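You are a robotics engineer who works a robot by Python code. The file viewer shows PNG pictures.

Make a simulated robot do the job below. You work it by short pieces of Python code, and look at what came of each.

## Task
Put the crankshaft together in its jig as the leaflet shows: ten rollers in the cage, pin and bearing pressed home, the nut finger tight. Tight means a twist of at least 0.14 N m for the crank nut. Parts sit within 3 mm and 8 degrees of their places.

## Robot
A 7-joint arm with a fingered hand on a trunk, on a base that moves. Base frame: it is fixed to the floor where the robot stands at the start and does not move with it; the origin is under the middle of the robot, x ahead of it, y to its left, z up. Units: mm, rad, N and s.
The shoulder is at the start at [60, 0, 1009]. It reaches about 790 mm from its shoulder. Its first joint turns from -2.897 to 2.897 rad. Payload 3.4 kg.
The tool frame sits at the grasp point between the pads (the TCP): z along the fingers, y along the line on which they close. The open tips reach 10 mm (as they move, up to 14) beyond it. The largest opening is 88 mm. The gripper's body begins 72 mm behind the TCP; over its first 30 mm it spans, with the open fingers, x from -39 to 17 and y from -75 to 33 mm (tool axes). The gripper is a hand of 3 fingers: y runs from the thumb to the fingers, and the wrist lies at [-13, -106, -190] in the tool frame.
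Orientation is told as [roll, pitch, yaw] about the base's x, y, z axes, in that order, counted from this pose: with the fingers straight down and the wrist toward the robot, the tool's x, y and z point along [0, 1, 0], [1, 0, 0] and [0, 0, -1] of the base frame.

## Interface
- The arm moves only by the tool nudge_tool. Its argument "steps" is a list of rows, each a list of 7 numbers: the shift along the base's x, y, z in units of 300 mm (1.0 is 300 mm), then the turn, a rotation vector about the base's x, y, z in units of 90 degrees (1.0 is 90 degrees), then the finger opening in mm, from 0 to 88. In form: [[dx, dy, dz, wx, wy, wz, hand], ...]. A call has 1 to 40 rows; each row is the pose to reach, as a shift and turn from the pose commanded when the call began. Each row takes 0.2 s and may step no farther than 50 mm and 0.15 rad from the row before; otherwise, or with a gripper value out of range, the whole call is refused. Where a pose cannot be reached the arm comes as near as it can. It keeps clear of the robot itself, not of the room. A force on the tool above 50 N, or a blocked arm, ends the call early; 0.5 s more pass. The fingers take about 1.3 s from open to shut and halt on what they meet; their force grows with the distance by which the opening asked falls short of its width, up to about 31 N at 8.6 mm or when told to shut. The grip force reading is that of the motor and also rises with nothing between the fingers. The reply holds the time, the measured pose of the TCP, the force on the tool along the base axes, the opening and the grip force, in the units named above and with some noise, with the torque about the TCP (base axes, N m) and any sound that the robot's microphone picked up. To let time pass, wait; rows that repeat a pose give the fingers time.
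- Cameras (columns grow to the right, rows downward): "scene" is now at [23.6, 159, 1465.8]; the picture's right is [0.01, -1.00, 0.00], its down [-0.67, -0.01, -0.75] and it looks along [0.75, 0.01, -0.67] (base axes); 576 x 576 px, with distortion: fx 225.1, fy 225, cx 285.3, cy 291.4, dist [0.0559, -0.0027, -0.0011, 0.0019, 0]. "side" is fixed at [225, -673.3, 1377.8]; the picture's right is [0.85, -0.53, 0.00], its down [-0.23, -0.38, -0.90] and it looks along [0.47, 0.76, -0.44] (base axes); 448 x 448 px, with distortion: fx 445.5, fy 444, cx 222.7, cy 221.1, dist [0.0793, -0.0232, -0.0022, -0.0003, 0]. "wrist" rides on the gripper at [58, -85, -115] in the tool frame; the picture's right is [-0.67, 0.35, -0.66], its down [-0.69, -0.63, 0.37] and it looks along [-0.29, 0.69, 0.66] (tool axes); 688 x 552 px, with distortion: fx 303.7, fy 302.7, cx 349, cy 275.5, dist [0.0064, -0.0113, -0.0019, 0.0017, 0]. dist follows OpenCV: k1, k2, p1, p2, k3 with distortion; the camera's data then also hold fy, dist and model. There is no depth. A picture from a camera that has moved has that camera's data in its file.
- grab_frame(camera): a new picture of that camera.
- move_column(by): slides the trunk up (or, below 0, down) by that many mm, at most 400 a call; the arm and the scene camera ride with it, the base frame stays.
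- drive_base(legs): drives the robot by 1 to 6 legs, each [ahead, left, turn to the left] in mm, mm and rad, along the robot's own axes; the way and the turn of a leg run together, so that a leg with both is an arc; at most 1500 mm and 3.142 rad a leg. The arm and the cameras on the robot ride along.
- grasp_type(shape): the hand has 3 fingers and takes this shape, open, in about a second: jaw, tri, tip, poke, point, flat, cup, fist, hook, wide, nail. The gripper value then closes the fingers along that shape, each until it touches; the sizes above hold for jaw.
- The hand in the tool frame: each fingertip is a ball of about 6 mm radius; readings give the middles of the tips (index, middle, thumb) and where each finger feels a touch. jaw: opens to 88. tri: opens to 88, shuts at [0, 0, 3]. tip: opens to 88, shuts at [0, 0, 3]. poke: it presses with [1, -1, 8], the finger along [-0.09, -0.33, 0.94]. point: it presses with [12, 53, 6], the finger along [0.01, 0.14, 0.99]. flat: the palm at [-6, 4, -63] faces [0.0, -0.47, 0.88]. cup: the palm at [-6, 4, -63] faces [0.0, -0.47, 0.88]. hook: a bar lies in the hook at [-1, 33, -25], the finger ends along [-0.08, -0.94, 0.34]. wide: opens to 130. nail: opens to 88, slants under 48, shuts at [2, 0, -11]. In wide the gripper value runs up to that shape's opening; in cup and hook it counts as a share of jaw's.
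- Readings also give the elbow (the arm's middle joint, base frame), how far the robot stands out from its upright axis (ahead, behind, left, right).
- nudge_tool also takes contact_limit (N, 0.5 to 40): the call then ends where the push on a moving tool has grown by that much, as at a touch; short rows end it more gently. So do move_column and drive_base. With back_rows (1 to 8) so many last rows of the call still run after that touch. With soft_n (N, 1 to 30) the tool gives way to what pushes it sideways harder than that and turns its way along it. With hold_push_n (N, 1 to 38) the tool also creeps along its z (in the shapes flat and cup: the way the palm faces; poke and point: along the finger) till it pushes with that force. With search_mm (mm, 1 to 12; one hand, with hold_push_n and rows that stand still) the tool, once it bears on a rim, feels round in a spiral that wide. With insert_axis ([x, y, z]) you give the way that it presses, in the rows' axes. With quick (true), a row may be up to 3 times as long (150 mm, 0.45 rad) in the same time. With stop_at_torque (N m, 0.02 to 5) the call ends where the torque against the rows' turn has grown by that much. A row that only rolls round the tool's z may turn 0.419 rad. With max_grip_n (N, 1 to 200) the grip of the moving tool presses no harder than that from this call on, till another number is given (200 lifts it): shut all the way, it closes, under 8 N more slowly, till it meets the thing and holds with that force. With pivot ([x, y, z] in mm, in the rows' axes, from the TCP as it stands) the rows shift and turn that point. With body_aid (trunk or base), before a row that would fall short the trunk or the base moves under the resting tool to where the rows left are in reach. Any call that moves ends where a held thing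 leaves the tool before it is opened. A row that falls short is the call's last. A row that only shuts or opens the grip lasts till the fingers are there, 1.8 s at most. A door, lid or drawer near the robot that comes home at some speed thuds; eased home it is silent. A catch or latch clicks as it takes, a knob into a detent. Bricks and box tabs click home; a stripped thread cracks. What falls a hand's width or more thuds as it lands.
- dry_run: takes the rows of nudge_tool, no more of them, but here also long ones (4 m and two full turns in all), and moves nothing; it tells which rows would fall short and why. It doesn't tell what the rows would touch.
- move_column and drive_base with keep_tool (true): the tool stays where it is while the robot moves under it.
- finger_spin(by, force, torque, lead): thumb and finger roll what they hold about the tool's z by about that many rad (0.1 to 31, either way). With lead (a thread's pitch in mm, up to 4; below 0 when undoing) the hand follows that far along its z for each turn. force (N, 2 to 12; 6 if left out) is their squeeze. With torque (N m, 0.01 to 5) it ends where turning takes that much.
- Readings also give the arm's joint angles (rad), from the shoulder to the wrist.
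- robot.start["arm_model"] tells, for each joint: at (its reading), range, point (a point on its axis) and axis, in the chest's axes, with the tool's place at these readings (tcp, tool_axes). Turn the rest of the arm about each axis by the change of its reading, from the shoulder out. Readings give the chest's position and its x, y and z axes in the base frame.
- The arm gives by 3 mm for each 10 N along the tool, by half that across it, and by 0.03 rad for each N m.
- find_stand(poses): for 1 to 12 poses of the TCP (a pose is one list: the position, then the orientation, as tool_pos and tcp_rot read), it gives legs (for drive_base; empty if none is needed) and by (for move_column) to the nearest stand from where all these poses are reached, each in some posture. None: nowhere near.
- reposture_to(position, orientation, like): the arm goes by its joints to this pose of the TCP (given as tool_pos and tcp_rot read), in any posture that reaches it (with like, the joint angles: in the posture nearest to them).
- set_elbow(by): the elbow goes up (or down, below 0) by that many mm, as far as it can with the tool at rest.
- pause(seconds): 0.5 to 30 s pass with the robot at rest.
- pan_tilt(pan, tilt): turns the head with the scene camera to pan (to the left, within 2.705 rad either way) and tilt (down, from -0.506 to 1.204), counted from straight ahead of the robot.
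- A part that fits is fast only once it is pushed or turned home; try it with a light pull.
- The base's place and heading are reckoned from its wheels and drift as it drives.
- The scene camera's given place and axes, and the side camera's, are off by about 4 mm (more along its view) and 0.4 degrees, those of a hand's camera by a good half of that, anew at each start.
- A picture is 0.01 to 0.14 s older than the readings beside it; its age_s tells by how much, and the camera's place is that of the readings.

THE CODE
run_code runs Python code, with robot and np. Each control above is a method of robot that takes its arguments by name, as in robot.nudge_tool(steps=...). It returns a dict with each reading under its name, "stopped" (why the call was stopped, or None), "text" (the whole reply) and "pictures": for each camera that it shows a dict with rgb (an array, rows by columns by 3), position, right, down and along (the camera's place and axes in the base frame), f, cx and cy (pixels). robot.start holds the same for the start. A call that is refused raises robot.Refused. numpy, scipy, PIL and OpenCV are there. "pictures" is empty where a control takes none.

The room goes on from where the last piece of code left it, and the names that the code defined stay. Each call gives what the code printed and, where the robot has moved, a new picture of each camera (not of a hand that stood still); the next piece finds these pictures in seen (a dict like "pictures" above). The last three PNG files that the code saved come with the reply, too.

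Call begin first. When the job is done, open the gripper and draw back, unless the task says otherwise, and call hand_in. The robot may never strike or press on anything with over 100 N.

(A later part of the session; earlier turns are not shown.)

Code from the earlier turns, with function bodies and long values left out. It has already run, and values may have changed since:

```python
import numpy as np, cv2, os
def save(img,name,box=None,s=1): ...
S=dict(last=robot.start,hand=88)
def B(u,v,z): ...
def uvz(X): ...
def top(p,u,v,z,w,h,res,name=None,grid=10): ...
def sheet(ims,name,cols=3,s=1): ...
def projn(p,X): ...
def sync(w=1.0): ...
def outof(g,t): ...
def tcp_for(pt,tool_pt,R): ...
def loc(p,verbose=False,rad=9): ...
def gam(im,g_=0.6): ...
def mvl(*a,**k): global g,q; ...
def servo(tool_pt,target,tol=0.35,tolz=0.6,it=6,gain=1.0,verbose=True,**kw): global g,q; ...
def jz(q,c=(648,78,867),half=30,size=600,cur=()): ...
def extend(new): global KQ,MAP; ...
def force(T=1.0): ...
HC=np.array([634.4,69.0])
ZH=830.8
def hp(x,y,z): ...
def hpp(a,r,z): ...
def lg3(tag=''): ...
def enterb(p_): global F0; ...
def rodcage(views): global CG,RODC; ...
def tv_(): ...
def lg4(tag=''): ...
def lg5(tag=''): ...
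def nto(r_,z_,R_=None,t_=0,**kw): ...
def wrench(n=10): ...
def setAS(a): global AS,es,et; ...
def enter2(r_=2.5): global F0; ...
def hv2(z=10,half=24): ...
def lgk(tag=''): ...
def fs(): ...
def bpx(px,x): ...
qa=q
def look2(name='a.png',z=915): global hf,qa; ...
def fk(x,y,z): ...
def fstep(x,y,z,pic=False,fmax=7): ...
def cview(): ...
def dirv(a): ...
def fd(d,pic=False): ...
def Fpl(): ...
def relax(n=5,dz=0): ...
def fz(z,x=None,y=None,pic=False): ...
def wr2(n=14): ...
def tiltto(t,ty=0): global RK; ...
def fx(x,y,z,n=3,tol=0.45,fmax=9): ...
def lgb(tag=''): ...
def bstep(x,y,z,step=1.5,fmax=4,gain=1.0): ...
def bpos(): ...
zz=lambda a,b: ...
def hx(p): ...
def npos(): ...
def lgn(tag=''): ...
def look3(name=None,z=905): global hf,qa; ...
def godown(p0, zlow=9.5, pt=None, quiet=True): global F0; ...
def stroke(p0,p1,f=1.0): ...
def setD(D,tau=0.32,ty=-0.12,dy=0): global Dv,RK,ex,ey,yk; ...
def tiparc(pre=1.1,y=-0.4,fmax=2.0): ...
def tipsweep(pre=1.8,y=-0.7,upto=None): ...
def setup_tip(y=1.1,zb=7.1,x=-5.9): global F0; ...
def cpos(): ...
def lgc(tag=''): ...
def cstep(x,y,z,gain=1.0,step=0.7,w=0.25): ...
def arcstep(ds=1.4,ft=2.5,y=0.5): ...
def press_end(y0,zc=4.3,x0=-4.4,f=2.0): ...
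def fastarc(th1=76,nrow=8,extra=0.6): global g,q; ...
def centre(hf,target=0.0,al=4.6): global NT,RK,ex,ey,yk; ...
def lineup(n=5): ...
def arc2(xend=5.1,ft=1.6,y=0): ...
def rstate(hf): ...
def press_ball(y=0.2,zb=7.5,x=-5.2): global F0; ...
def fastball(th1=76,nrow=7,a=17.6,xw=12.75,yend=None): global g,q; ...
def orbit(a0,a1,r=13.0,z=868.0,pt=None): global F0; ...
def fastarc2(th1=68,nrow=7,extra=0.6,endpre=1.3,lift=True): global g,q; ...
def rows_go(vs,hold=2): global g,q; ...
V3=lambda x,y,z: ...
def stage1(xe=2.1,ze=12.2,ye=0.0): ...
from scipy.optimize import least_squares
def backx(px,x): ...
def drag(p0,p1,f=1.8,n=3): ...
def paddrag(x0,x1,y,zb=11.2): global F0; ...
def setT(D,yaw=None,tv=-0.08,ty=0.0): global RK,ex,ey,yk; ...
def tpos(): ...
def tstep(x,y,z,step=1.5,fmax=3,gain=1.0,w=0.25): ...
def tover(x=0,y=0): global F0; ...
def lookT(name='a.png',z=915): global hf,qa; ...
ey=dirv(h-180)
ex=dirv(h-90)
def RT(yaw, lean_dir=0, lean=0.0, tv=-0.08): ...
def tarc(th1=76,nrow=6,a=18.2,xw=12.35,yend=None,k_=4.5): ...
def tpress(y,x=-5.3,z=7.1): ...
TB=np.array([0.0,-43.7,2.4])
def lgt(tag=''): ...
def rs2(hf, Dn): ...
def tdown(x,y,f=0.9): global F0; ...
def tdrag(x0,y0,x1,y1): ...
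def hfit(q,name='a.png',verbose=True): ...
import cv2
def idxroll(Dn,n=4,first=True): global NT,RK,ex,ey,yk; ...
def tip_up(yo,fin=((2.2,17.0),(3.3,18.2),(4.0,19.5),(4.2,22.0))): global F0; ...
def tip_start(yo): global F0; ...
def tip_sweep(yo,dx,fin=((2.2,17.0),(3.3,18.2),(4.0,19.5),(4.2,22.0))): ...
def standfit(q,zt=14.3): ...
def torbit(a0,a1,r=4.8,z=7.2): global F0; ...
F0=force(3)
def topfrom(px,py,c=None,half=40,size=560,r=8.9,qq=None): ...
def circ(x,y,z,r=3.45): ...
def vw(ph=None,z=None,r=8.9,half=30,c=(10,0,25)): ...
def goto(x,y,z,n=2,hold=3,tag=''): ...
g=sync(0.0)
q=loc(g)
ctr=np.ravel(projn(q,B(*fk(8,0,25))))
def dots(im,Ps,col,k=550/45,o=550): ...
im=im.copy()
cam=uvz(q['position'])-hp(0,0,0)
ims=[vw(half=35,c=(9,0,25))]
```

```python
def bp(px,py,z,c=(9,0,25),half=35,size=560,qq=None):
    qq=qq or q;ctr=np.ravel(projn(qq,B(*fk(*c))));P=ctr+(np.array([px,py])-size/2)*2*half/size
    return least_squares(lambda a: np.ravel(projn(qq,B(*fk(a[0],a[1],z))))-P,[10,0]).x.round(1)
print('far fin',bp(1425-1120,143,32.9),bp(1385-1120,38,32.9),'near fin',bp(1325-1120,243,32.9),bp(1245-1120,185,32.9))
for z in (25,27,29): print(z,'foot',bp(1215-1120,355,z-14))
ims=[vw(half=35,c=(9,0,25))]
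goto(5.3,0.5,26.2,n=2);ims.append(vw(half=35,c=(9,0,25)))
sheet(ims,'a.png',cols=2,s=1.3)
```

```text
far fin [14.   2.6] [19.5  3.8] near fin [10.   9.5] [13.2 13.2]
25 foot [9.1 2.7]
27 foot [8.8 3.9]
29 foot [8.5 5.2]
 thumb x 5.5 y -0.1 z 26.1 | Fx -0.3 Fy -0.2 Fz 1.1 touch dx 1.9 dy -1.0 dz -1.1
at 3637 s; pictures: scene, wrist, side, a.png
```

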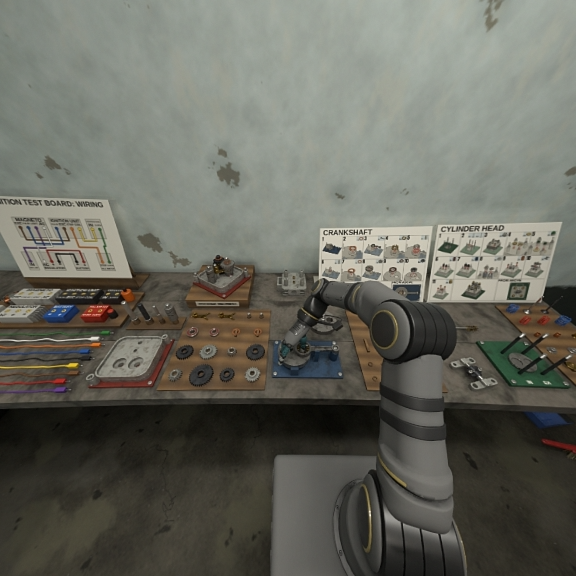

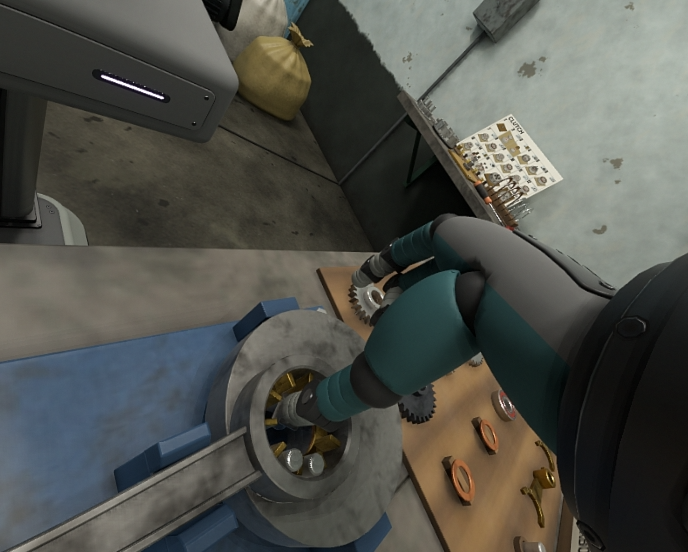

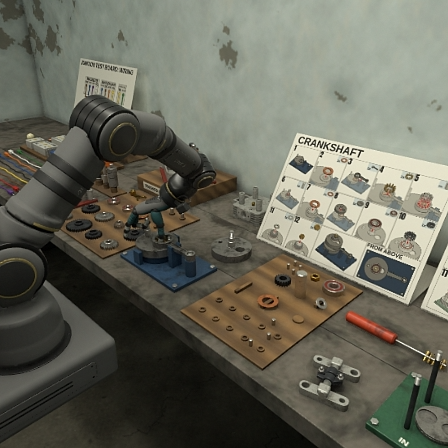

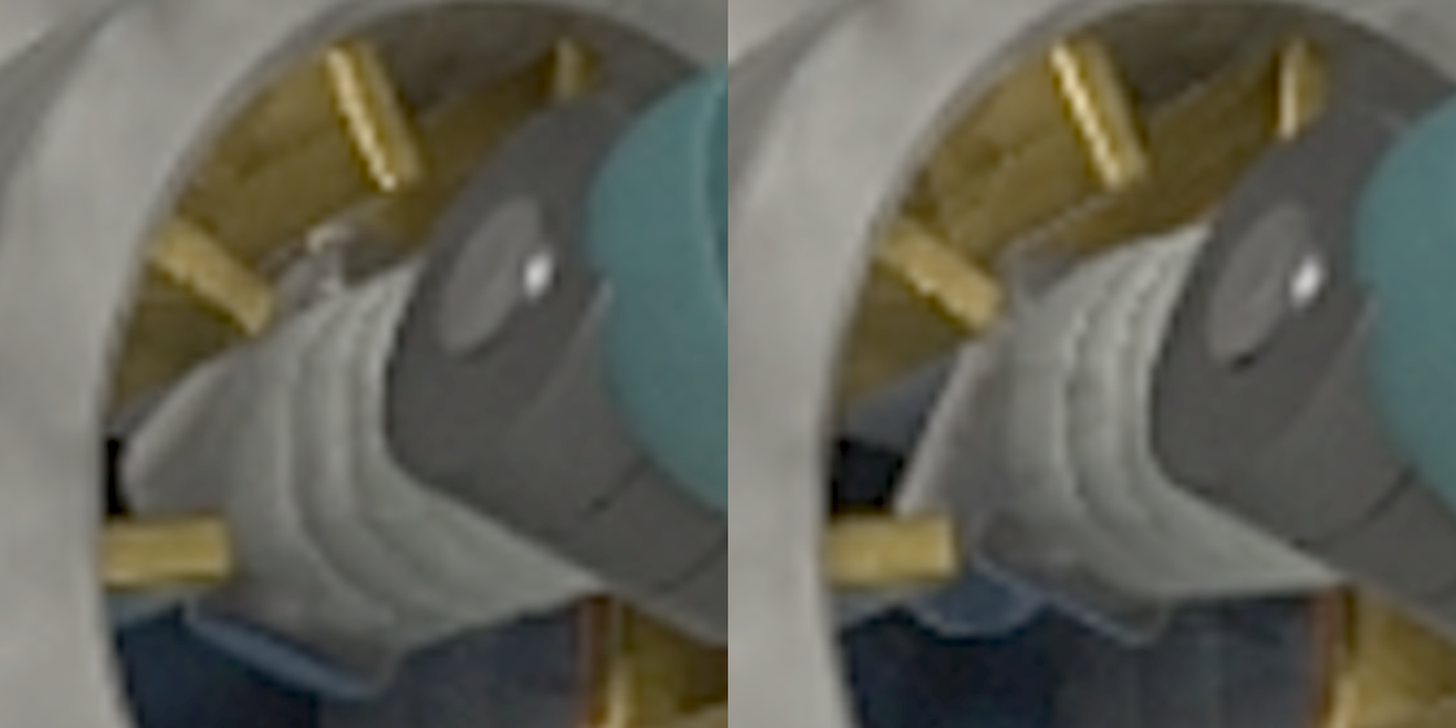

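```python
g=sync(0.0);q=loc(g);F=force(1.0)-F0;lgt()
g=sync(0.0);q=loc(g)
def cylpts(ft,tp,r=3.45):
    ft=np.array(ft,float);tp=np.array(tp,float);a=(tp-ft)/np.linalg.norm(tp-ft);tp=ft+14.2*a;e1=np.cross(a,[0,1,0.01]);e1/=np.linalg.norm(e1);e2=np.cross(a,e1)
    return [fk(*(c+r*(np.cos(t)*e1+np.sin(t)*e2))) for c in (ft,tp) for t in np.linspace(0,2*np.pi,24)]
def vw2(Ps=(),half=32,c=(9,0,24),size=800):
    im=np.array(gam(np.array(jz(q,c=fk(*c),half=half,size=size)),0.85));ctr=np.ravel(projn(q,B(*fk(*c))))
    for P in Ps:
        p_=(np.ravel(projn(q,B(*P)))-ctr)*size/2/half+size/2;cv2.circle(im,(int(p_[0]),int(p_[1])),2,(255,0,0),-1)
    return im
for z in (13,15,17,19): print(z,bp(198,431,z))
sheet([vw2(),vw2(cylpts((4.9,0,14.5),(12,0,26.8)))],'a.png',cols=2)
```

```text
thumb x 5.5 y -0.1 z 26.1 | Fx -0.2 Fy -0.1 Fz 0.9 touch dx 2.3 dy 0.7 dz -1.8  
13 [ 3.9 -1.4]
15 [ 3.7 -0.1]
17 [3.5 1.2]
19 [3.3 2.4]
at 3638 s; pictures: scene, wrist, side, a.png
```

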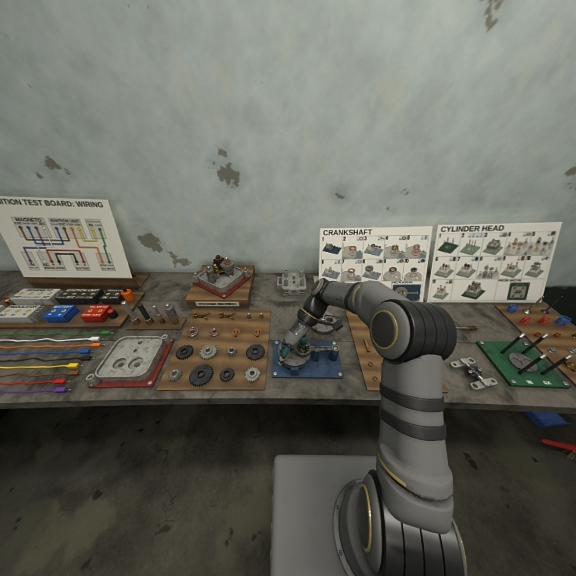

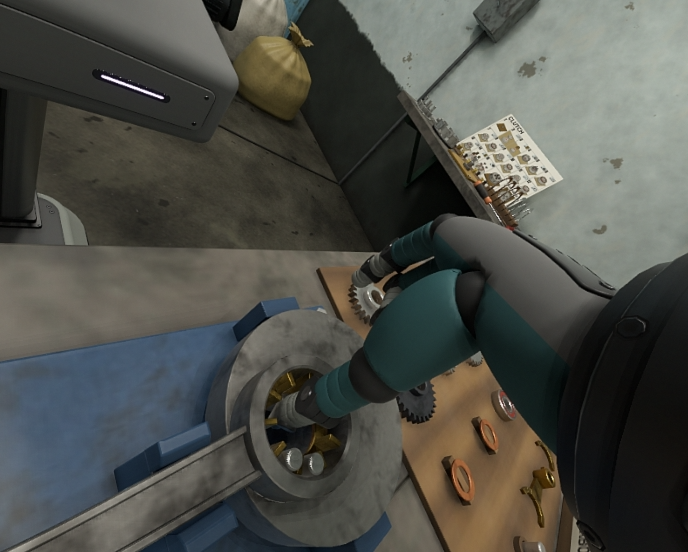

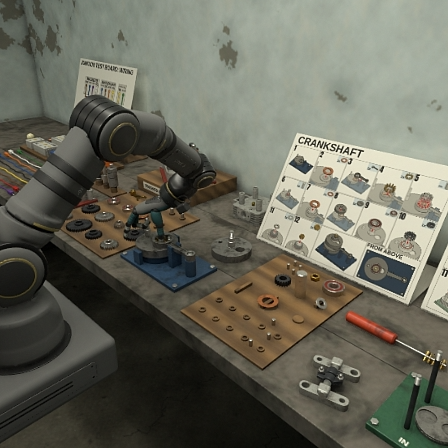

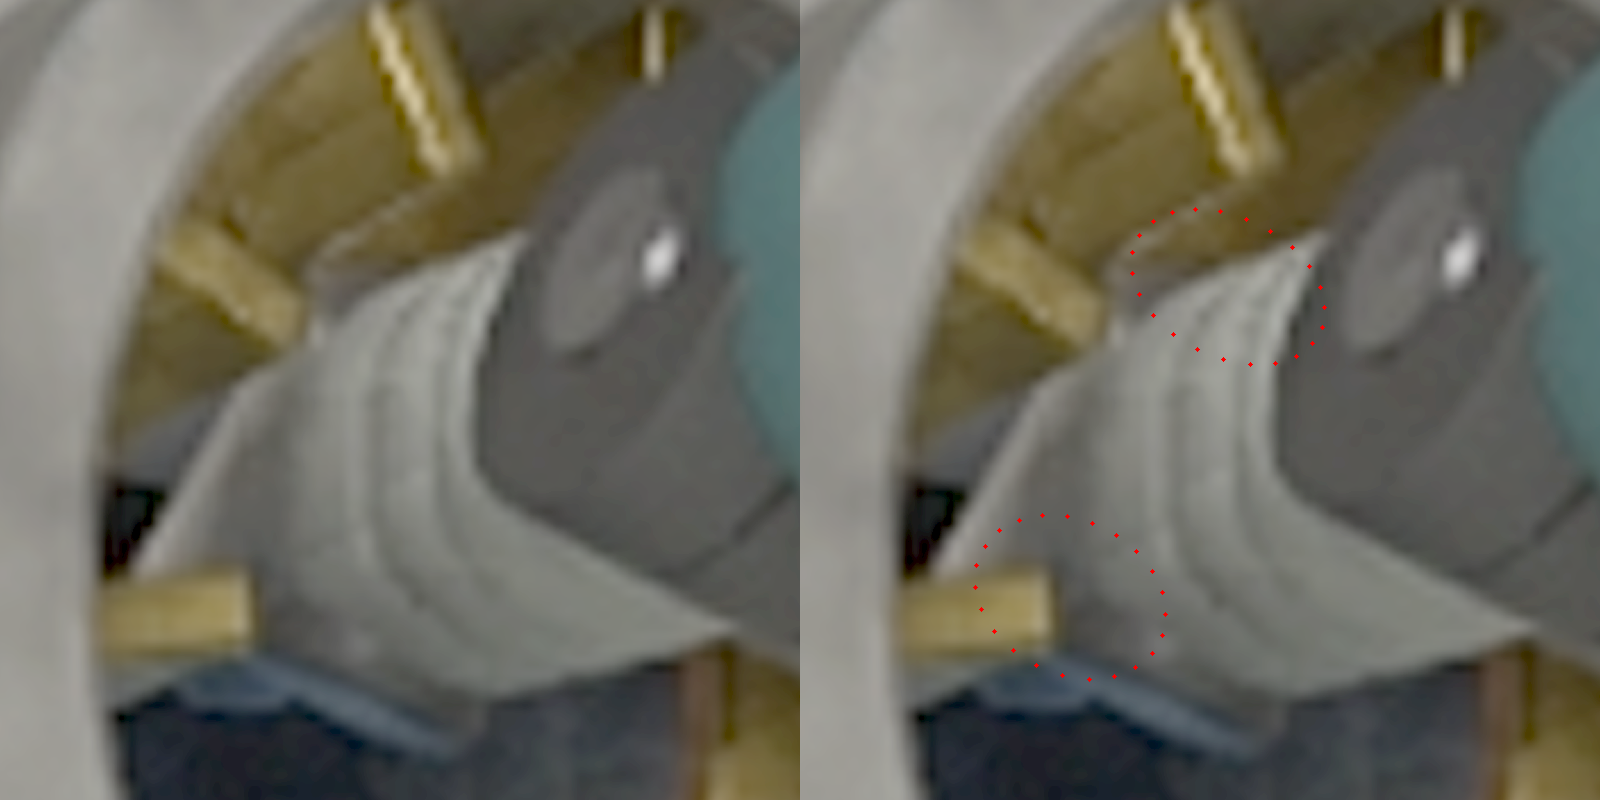

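```python
b=tpos();rows_go([V3(*(np.array(p_)-b)) for p_ in [(3.6,0.7,22.5),(2.0,0.9,19),(1.2,0.9,15.5)]],hold=2);lgt();print(S['last']['fingertips'][2]);ims=[vw2(size=600)]
b=tpos();rows_go([V3(*(np.array(p_)-b)) for p_ in [(0.6,0.7,12),(0.4,0.6,9),(0.2,0.5,7)]],hold=2);lgt();print(S['last']['fingertips'][2]);ims.append(vw2(size=600))
sheet(ims,'a.png',cols=2)
```

```text
thumb x 1.6 y 0.8 z 16.0 | Fx -0.4 Fy -0.5 Fz 0.1 touch dx 2.7 dy -0.2 dz -0.2  
[-0.1, -43.0, 1.9]
 thumb x 0.0 y 0.2 z 6.6 | Fx 0.0 Fy -0.3 Fz 0.7 touch dx 3.9 dy 2.0 dz 1.2  
[0.1, -44.1, 1.8]
at 3641 s; pictures: scene, wrist, side, a.png
```

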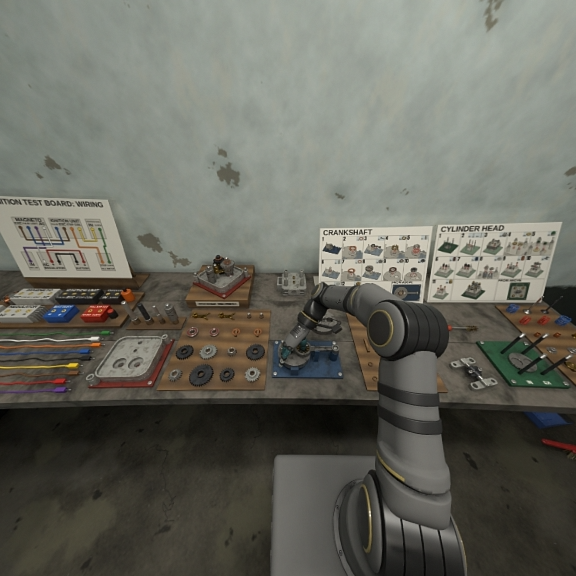

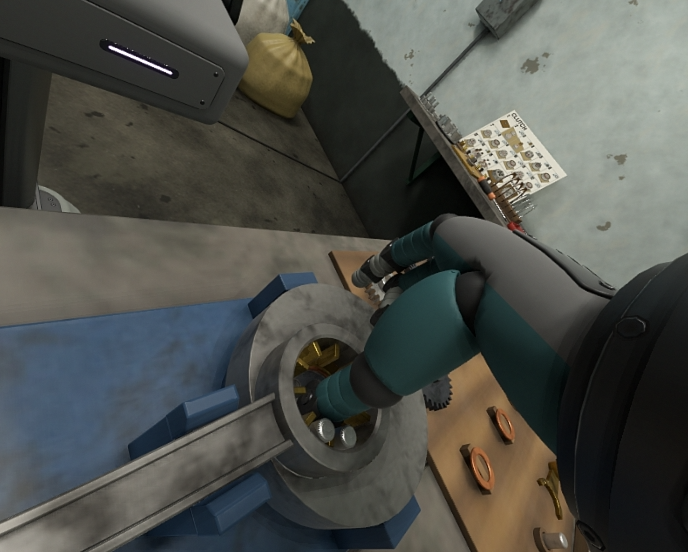

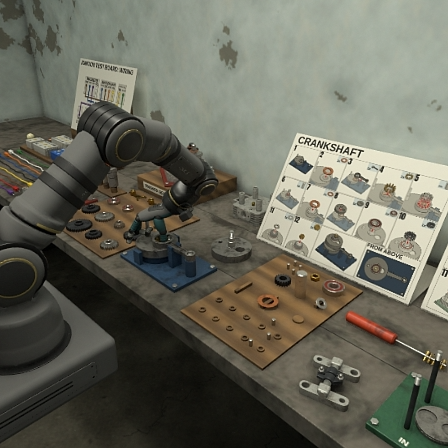

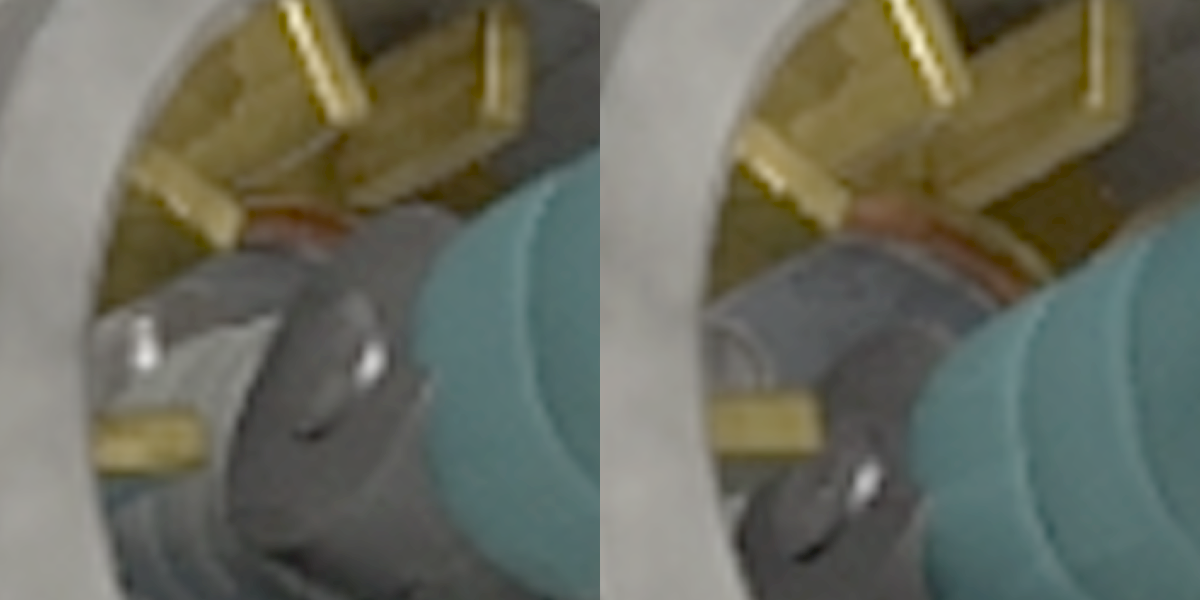

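```python
tstep(-2,-1,7);mvl(d=(0,0,16),step=3)
lookT(None);c=standfit(qa);Dn=np.degrees(np.arctan2(c[1],c[0]))%360;setT(Dn);RK=RT(127,342,0.10);mvl(d=(0,0,15));tover(-1,0)
mvl(d=fk(-1.5,0,26)-outof(q,TB),step=4);servo(TB,fk(-2,0,20),tol=0.5,tolz=1.5,it=3,gain=0.8,verbose=False)
tstep(-2.5,0,9,step=2);F0=force(3)
for z in (6.3,9.0,11.5):
    print('z',z);goto(-2,0,z,n=2,hold=2)
    for x in (-0.5,0.7,1.7,2.7):
        goto(x,0,z,n=1,hold=4)
        if np.linalg.norm(fs()-F0)>2.2: break
    print(S['last']['fingertips'][2]);goto(-2,0,z,n=2,hold=2)
```

```text
thumb x -1.8 y -0.3 z 6.7 | Fx 0.2 Fy -0.1 Fz 0.5   
c [-10.4   0. ] head 257 along 2.4 off -10.1 len 5.6 wid 5.3 dn -1.0
standing at [-9.  -0.9] ang -174 r 9.0 area 20.9
over thumb x -1.1 y 0.3 z 45.1 | Fx 0.0 Fy 0.0 Fz 0.0   
 thumb x -2.4 y 0.0 z 8.9 | Fx -0.2 Fy 0.6 Fz 0.2   
z 6.3
 thumb x -2.3 y -0.1 z 6.5 | Fx -0.2 Fy -0.4 Fz 0.0   
 thumb x -0.3 y 0.2 z 6.2 | Fx -0.3 Fy -0.1 Fz -0.0   
 thumb x 0.6 y 0.5 z 5.6 | Fx -0.6 Fy -0.4 Fz 0.3 touch dx 5.7 dy 1.0 dz 0.7  
 thumb x 1.3 y -0.2 z 7.0 | Fx -1.4 Fy 0.0 Fz -0.4 touch dx 4.5 dy 1.7 dz 2.4  
 thumb x 2.2 y -0.8 z 6.3 | Fx -3.6 Fy -0.3 Fz 0.0 touch dx 3.6 dy 1.0 dz 3.3  
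[0.0, -44.2, 1.7]
 thumb x -1.0 y 0.4 z 6.8 | Fx -2.0 Fy -0.4 Fz -0.0 touch dx 6.5 dy 0.9 dz 1.3  
z 9.0
 thumb x -0.9 y 0.3 z 8.7 | Fx -0.5 Fy -0.1 Fz -0.1   
 thumb x -0.9 y 0.3 z 8.6 | Fx -0.1 Fy -0.2 Fz 0.0   
 thumb x 0.7 y 0.2 z 8.9 | Fx -1.1 Fy -0.3 Fz -0.3 touch dx 5.5 dy 0.9 dz 1.2  
 thumb x 0.9 y 0.5 z 9.1 | Fx -1.1 Fy -0.1 Fz 0.3 touch dx 4.9 dy 0.9 dz 1.2  
 thumb x 2.6 y -0.5 z 9.0 | Fx -2.4 Fy -0.2 Fz -0.4 touch dx 3.1 dy 0.8 dz 2.3  
[-1.8, -43.6, 2.0]
 thumb x -1.4 y 0.0 z 9.0 | Fx -0.4 Fy -0.4 Fz -0.3   
z 11.5
 thumb x -2.5 y -0.7 z 11.4 | Fx 0.0 Fy 0.3 Fz 0.2   
 thumb x -0.2 y -0.1 z 11.5 | Fx -0.6 Fy -0.2 Fz 0.0 touch dx 5.5 dy 2.5 dz 1.0  
 thumb x 0.7 y 0.1 z 11.0 | Fx -0.6 Fy -0.2 Fz 0.4 touch dx 5.4 dy 1.2 dz 1.5  
 thumb x 1.1 y 0.3 z 11.4 | Fx -1.6 Fy -0.9 Fz -0.3 touch dx 4.1 dy 1.4 dz 1.1  
 thumb x 2.0 y 0.3 z 12.1 | Fx -3.3 Fy -0.5 Fz -0.1 touch dx 3.5 dy 1.3 dz 0.5  
[-0.9, -44.0, 3.2]
 thumb x -0.9 y -0.8 z 12.0 | Fx -2.3 Fy -0.6 Fz -0.5 touch dx 6.4 dy 2.0 dz -0.5
at 3683 s; pictures: scene, wrist, side
```

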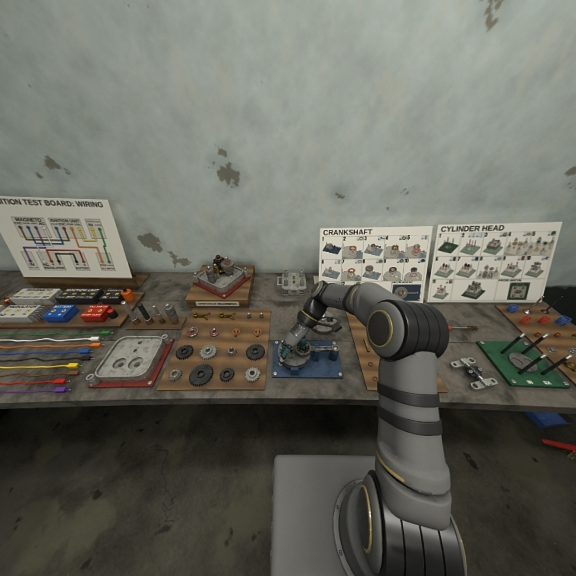

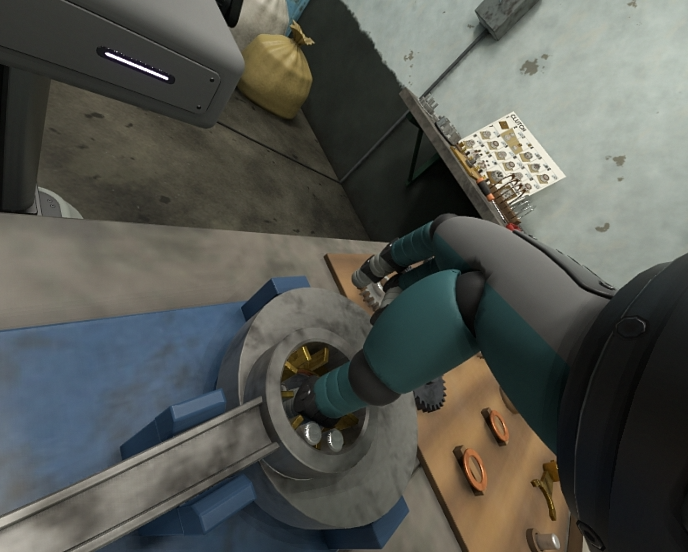

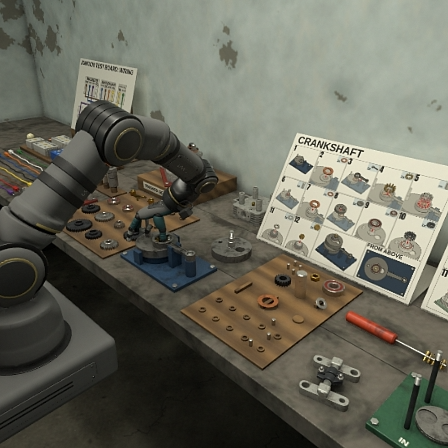

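```python
goto(-2,0,12,n=1);mvl(d=(0,0,34),step=4)
setT(196);RK=RT(150,16,0.10);new=[]
mvl(d=(0,0,25));mvl(tcp_for(fk(0,0,75),TB,RK),RK);print(q['nin'],S['last']['joint angles']);new.append(g)
for p_ in [(10,10,62),(0,0,50),(0,0,38),(0,0,26)]:
    mvl(d=fk(*p_)-outof(q,TB),step=6,hold=4);new.append(g);print(q['nin'],round(q['sig'],2),tpos())
extend(new);q=loc(g);print(q['nin'],tpos());F0=force(1.5)
tstep(3,0,23.3)
for x in (5.5,6.5,7.3,8.0):
    if not tstep(x,0,23.0,fmax=1.2): break
tstep(1,0,25)
lookT(None);c=standfit(qa)
im=gam(top(qa,HC[0],HC[1],ZH+32.9,50,50,16,grid=5),0.75);c0=(im.shape[0]-1)/2
for a in range(16,376,36): cv2.line(im,(int(c0),int(c0)),(int(c0-22*16*np.sin(np.radians(a))),int(c0-22*16*np.cos(np.radians(a)))),(0,255,0),1)
save(im,'a.png')
```

```text
thumb x -1.6 y -0.4 z 11.3 | Fx -0.4 Fy -0.1 Fz 0.1   
39 [0.122, 0.689, 0.436, 1.384, 0.248, 1.721, -2.318]
loc in 24/42 sig 0.23 d [ 1.35 -0.75  1.75]
24 0.23 [10.03  9.75 62.71]
loc in 26/37 sig 0.23 d [ 0.3  -0.23  0.73]
26 0.23 [-0.07 -0.96 49.92]
loc in 25/29 sig 0.22 d [2.17 0.09 0.22]
25 0.22 [-0.26  0.8  38.29]
loc in 13/19 sig 0.38 d [2.58 0.17 1.73]
13 0.38 [ 0.14 -0.05 25.81]
pts 3338 obs 17249 of 21973 med px 0.18
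[np.float64(2.74), np.float64(2.24), np.float64(1.0), np.float64(2.25), np.float64(2.71)]
133 [ 0.61 -0.29 25.94]
 thumb x 2.6 y 0.2 z 22.8 | Fx 0.1 Fy 0.1 Fz 0.2   
 thumb x 5.4 y 0.5 z 22.8 | Fx -0.1 Fy 0.0 Fz 0.1   
 thumb x 6.2 y -0.3 z 23.5 | Fx -0.2 Fy -0.3 Fz 0.2   
 thumb x 8.0 y -0.4 z 23.1 | Fx -0.8 Fy 0.4 Fz 0.4 touch dx 3.5 dy -1.4 dz -1.7  
 thumb x 7.9 y 0.9 z 22.9 | Fx -1.4 Fy -0.1 Fz 1.3 touch dx 3.8 dy 0.6 dz -2.4  
 thumb x 1.1 y -0.4 z 25.3 | Fx -0.0 Fy -0.3 Fz 0.1   
c [-10.8  -2. ] head 265 along 2.9 off -10.6 len 5.5 wid 4.7 dn -1.3
standing at [-8.8 -2.7] ang -163 r 9.2 area 19.2
at 3708 s; pictures: scene, wrist, side, a.png
```

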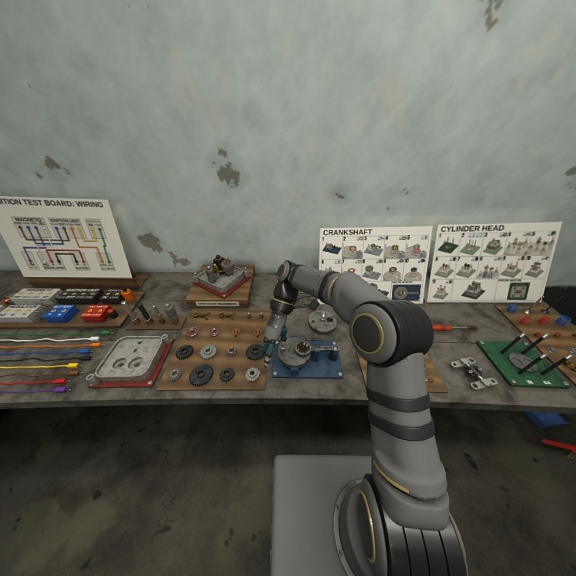

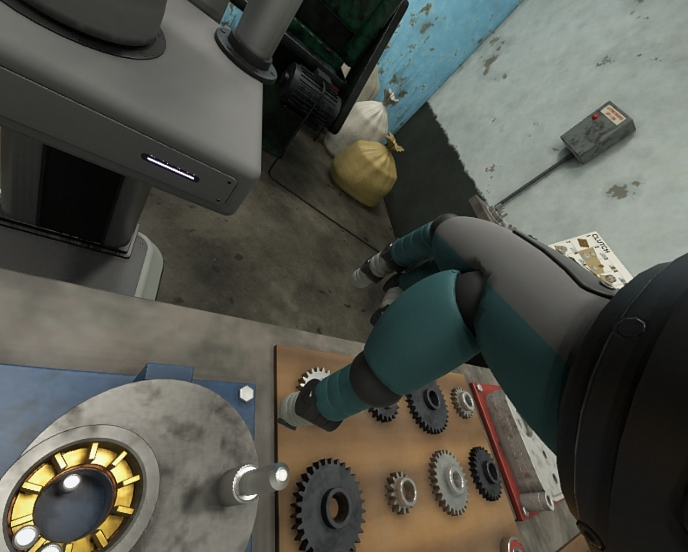

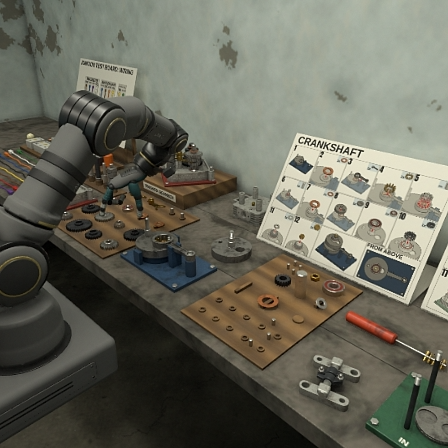

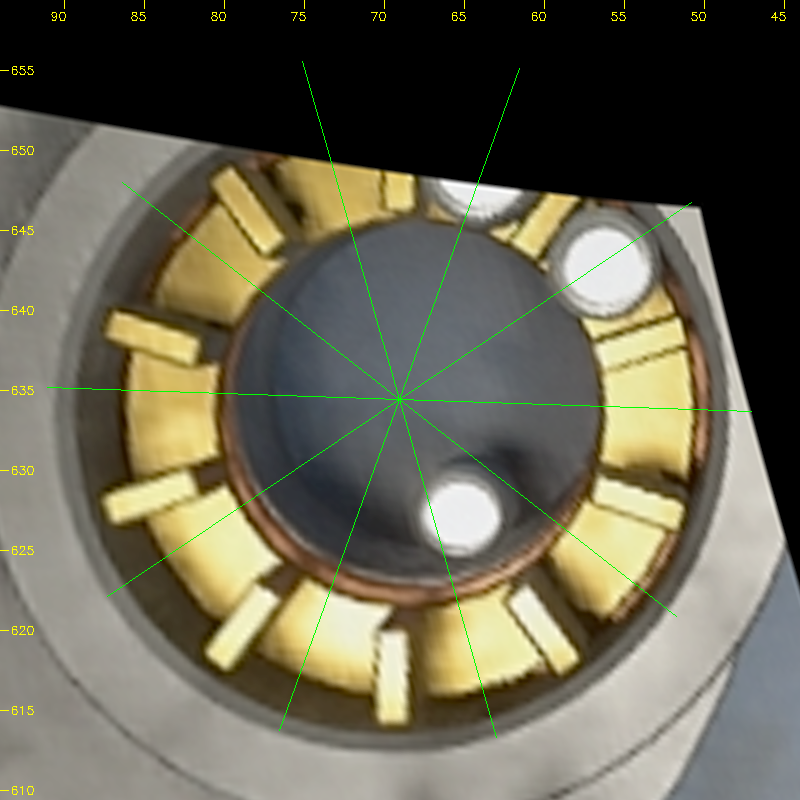

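```python
setT(196);RK=RT(150,16,0.10);mvl(d=(0,0,15));tover(-1,0)
mvl(d=fk(-1.2,0,26)-outof(q,TB),step=4);new=[];servo(TB,fk(-1.5,0,20),tol=0.5,tolz=1.5,it=3,gain=0.8,verbose=False);new.append(g)
tstep(-2,0,14,step=2);new.append(g);tstep(-2,0,8,step=2);new.append(g);extend(new);q=loc(g);print(q['nin'],tpos());F0=force(3)
for z in (6.3,5.6,5.0):
    tstep(-1.5,0,z,step=1,gain=0.9)
    if (fs()-F0)[2]>0.7: break
zf=tpos()[2]+0.15
for x in (0.3,1.1,1.7,2.3,2.8):
    goto(x,0,zf,n=1,hold=4)
    if (fs()-F0)@ex<-3.3: break
F=force(1.5)-F0;lgt('held');ims=[vw2(size=560)]
for z in (10.5,15.5):
    b=tpos();F=fs()-F0;goto(b[0]+0.3*(4.3+F@ex),np.clip(-0.5*(F@ey),-0.8,0.8),z,n=2,hold=4);ims.append(vw2(size=560))
sheet(ims,'a.png',cols=3)
```

```text
over thumb x -0.9 y 0.3 z 44.5 | Fx 0.0 Fy 0.0 Fz 0.0   
 thumb x -2.6 y 0.1 z 14.8 | Fx -0.1 Fy 0.1 Fz 0.1   
 thumb x -1.5 y -0.4 z 6.7 | Fx -0.2 Fy -0.1 Fz -0.0   
pts 3416 obs 17794 of 22658 med px 0.19
[np.float64(1.15), np.float64(1.88), np.float64(2.37)]
110 [-1.57 -0.26  6.82]
 thumb x -1.5 y -0.0 z 6.3 | Fx 0.1 Fy 0.3 Fz -0.0   
 thumb x -1.5 y -0.0 z 6.3 | Fx 0.3 Fy 0.0 Fz -0.1   
 thumb x -1.4 y 0.3 z 5.8 | Fx 0.4 Fy -0.4 Fz 2.3 touch dx -4.4 dy 0.6 dz -6.3  
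 thumb x -0.4 y 0.3 z 5.9 | Fx -0.3 Fy -0.2 Fz 1.4 touch dx 0.2 dy -0.2 dz -2.6  
 thumb x 0.8 y -0.7 z 5.7 | Fx -1.5 Fy 0.2 Fz 0.8 touch dx 0.6 dy 0.6 dz -2.7  
 thumb x 1.2 y 0.5 z 6.1 | Fx -3.1 Fy -0.1 Fz -0.4 touch dx 4.4 dy 0.3 dz 0.5  
 thumb x 1.6 y -0.6 z 5.9 | Fx -4.3 Fy -0.1 Fz 0.6 touch dx 3.9 dy 1.0 dz 0.3  
held thumb x 1.6 y -0.6 z 5.9 | Fx -4.8 Fy 0.1 Fz 0.7 touch dx 3.9 dy 1.0 dz 0.6  
 thumb x 1.5 y 0.4 z 8.8 | Fx -4.5 Fy -0.4 Fz -1.4 touch dx 3.8 dy 0.4 dz 1.5  
 thumb x 3.4 y 0.1 z 16.2 | Fx -1.9 Fy 0.2 Fz -0.7 touch dx 8.4 dy -1.9 dz -0.2
at 3736 s; pictures: scene, wrist, side, a.png
```

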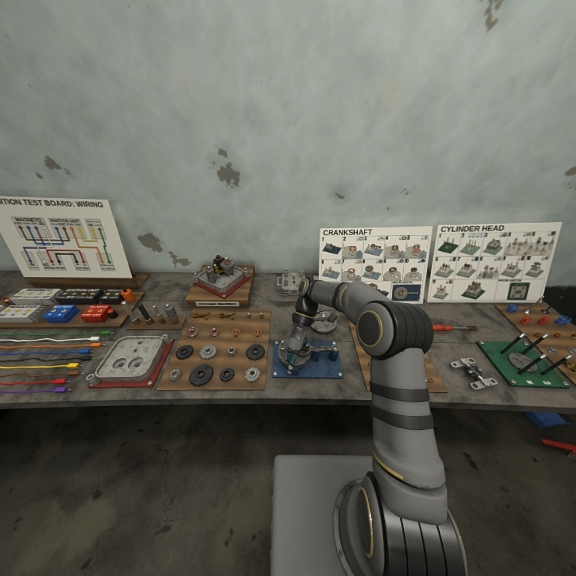

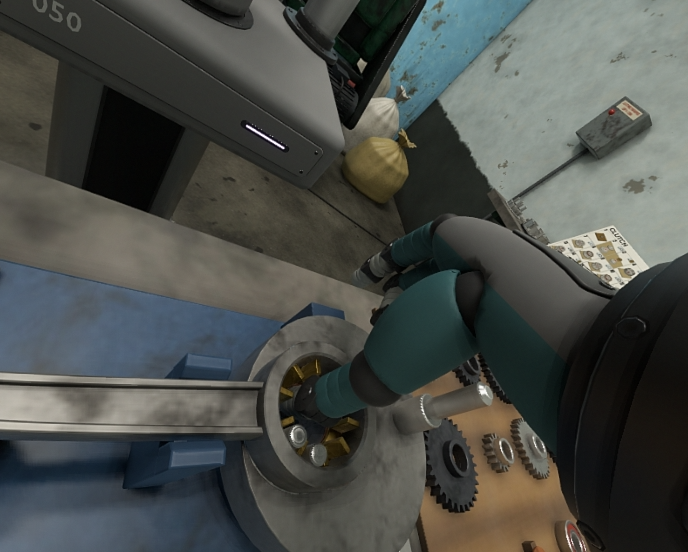

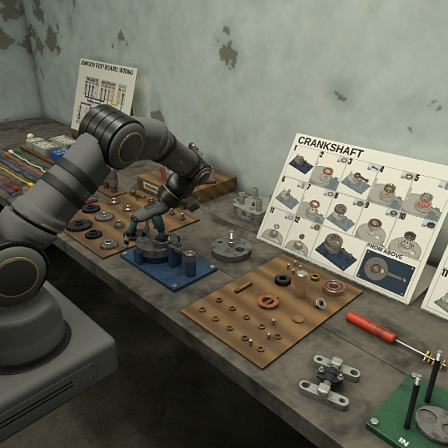

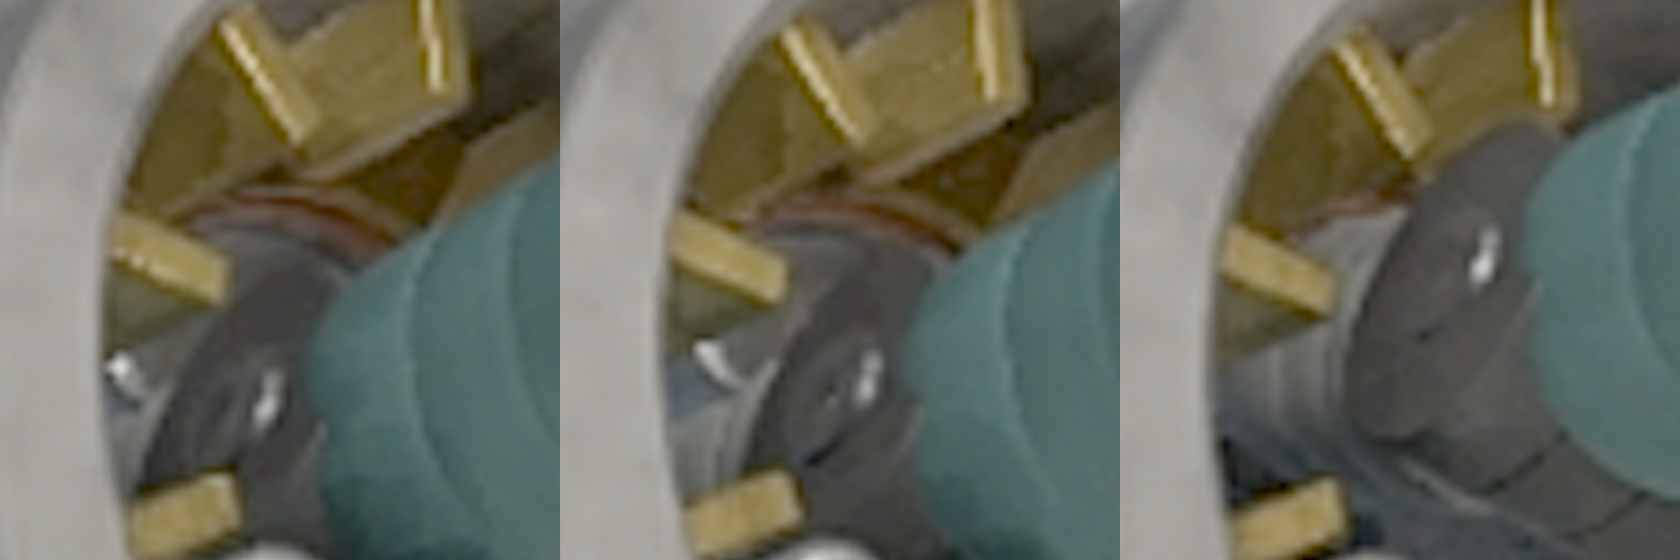

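```python
print(S['last']['text'])
F=force(1.0)-F0;lgt();print(S['last']['fingertips'],S['last']['finger_gap'],S['last']['grip_force'])
goto(0.5,0,18,n=2);print(S['last']['fingertips'],S['last']['finger_gap'],S['last']['grip_force'])
goto(0,0,40,n=4);print(S['last']['fingertips'],S['last']['finger_gap'],S['last']['grip_force'])
im=lookT()
```

```text
clock: 3735.9
tool_pos: [558.1, 219.8, 856.8]
tcp_rot: [0.073, -0.146, 2.832]
ft_force: [0.8, 1.4, -0.1]
mean force: [1.96, 0.87, -0.66]
ft_torque: [0.0, 0.02, 0.03]
finger_gap: 72.0
grip_force: 0.1
shape: tip
fingertips: [[0.1, 42.3, 3.5], [-8.2, -3.1, -40.4], [1.7, -42.4, 2.8]]
touch: [-, -, [4.7, -36.7, 4.0]]
joint angles: [0.115, 0.771, 0.414, 1.457, 0.218, 1.58, -2.374]
elbow: [458.0, 52.6, 1172.1]
joints allow a turn about the tool's z of: [2.094, -1.396]
trunk travel left (down, up): [-480.0, 110.0]
robot x, y, heading: [198.4, 5.3, 0.224]
stands out: [576.0, 267.0, 274.0, 268.0]
chest position: [199.1, 5.4, 1006.7]
chest axes: [[0.9745, 0.2242, -0.0002], [-0.2242, 0.9745, -0.0007], [0.0, 0.0007, 1.0]]
head pan, tilt: [0.002, 0.73]
 thumb x 3.4 y 0.1 z 16.2 | Fx -0.7 Fy -0.2 Fz -0.2 touch dx 8.0 dy -1.8 dz 1.2  
[[0.1, 42.3, 3.5], [-8.2, -3.1, -40.4], [1.7, -42.4, 2.8]] 72.0 0.0
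 thumb x 0.8 y -0.3 z 18.7 | Fx -0.0 Fy -0.0 Fz 0.2   
[[0.1, 42.3, 3.5], [-8.2, -3.1, -40.4], [1.4, -43.2, 3.0]] 73.3 0.0
 thumb x -0.8 y -0.3 z 39.8 | Fx 0.3 Fy 0.1 Fz -0.1   
[[0.1, 42.3, 3.5], [-8.2, -3.1, -40.4], [1.4, -43.2, 3.0]] 73.3 0.1
c [ 8.1 -2.6] head 67 along 0.7 off -8.5 len 5.2 wid 4.6 dn -1.5
at 3742 s; pictures: scene, wrist, side, a.png
```

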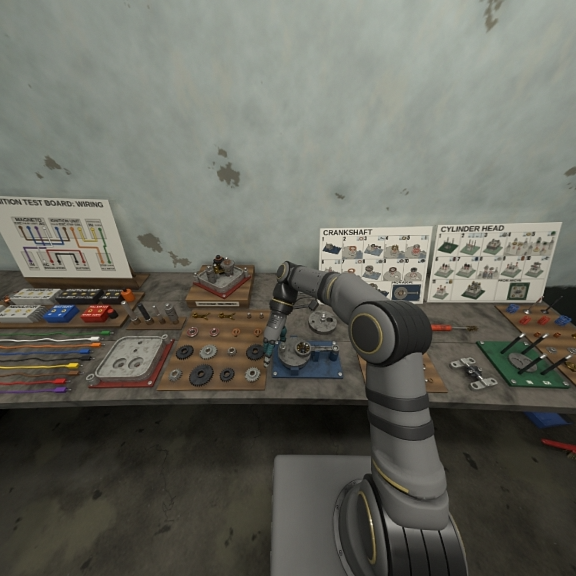

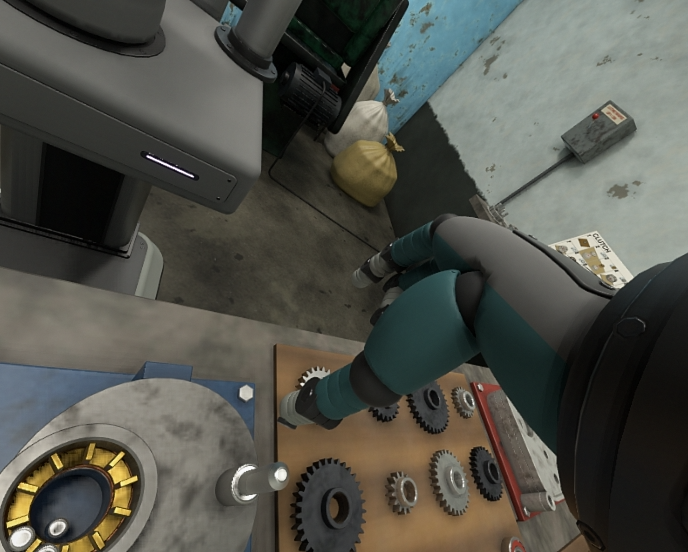

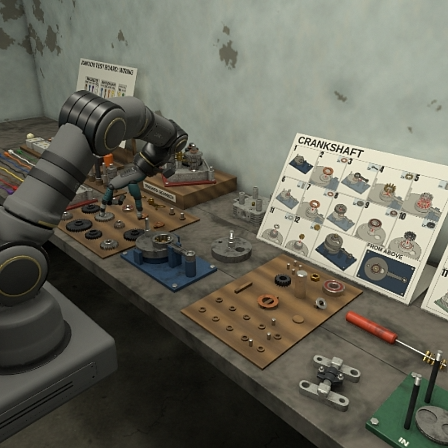

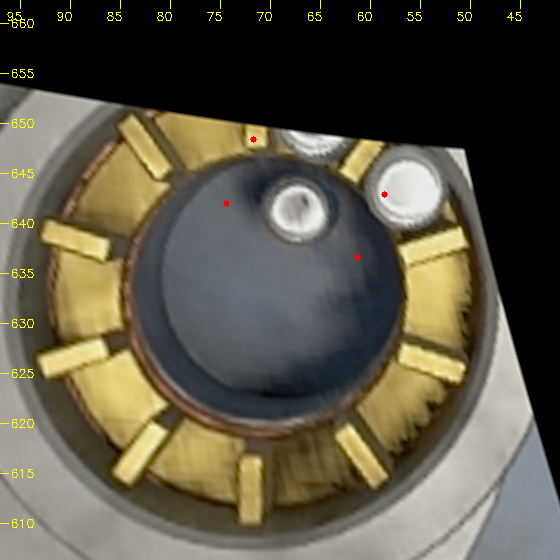

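```python
mvl(d=(0,0,70));Rm=RT(90,0,0,tv=0.1);mvl(tcp_for(hp(0,0,150),TB,Rm),Rm);Rm=RT(30,0,0,tv=0.1);mvl(tcp_for(hp(0,0,150),TB,Rm),Rm)
setT(18);RK=RT(-28,198,0.0);mvl(tcp_for(hp(0,0,110),TB,RK),RK);print(S['last']['joint angles'],S['last']['elbow'],q['nin'])
lookT(None);c=standfit(qa);a_=np.degrees(np.arctan2(c[1],c[0]));mvl(d=(0,0,15))
torbit(a_-125,18-77)
tstep(0,0,23.3)
for x in (5.0,6.3,7.2,7.9):
    if not tstep(x,0,23.0,fmax=1.2): break
tstep(2,0,25)
lookT(None);c=standfit(qa)
def cageview(qa,ph=0):
    im=gam(top(qa,HC[0],HC[1],ZH+32.9,50,50,14,grid=5),0.75);c0=(im.shape[0]-1)/2
    for a in range(18+ph,378+ph,36): cv2.line(im,(int(c0),int(c0)),(int(c0-22*14*np.sin(np.radians(a))),int(c0-22*14*np.cos(np.radians(a)))),(0,255,0),1)
    im2=gam(top(qa,HC[0],HC[1],ZH+20.5,35,35,20,grid=5),0.75);c0=(im2.shape[0]-1)/2
    for a in range(0,360,10): cv2.circle(im2,(int(round(c0-12.35*20*np.sin(np.radians(a)))),int(round(c0-12.35*20*np.cos(np.radians(a))))),1,(0,255,0),-1)
    sheet([im,im2],'a.png',cols=2)
cageview(qa)
```

```text
[-0.147, 0.073, 0.272, 2.068, -0.935, 0.738, 1.538] [302.1, 44.1, 1266.8] 425
c [ 6.5 -2.4] head 41 along 3.4 off -6.0 len 5.1 wid 4.8 dn 0.8
standing at [ 6.5 -1.9] ang -16 r 6.8 area 14.0
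 thumb x -4.3 y -1.9 z 22.3 | Fx -0.3 Fy 0.1 Fz -0.7   
 thumb x -3.5 y -2.2 z 8.9 | Fx -0.6 Fy -0.2 Fz 0.3   
orb -114 thumb x -3.7 y -3.3 z 5.9 | Fx 0.1 Fy -0.0 Fz -0.3   
orb -86 thumb x -1.0 y -5.0 z 8.5 | Fx 0.1 Fy 0.2 Fz -0.1   
orb -59 thumb x 0.8 y -4.7 z 6.3 | Fx -0.1 Fy -0.3 Fz -0.2   
 thumb x -0.0 y -0.2 z 24.0 | Fx -0.1 Fy -0.1 Fz -0.3   
 thumb x 5.0 y -0.6 z 21.9 | Fx -0.0 Fy -0.3 Fz 0.1   
 thumb x 6.0 y 0.6 z 23.6 | Fx -0.1 Fy -0.2 Fz 0.1   
 thumb x 6.4 y 0.1 z 23.4 | Fx -0.4 Fy -0.1 Fz 0.4   
 thumb x 8.1 y 0.2 z 22.4 | Fx -1.3 Fy -0.1 Fz 0.6 touch dx 5.0 dy 0.7 dz 4.2  
 thumb x 2.8 y -0.4 z 25.4 | Fx 0.0 Fy -0.2 Fz -0.3   
c [8.3 3.2] head 34 along 8.6 off -2.0 len 5.0 wid 4.7 dn -1.1
standing at [7.2 4.8] ang 34 r 8.6 area 16.9
at 3790 s; pictures: scene, wrist, side, a.png
```

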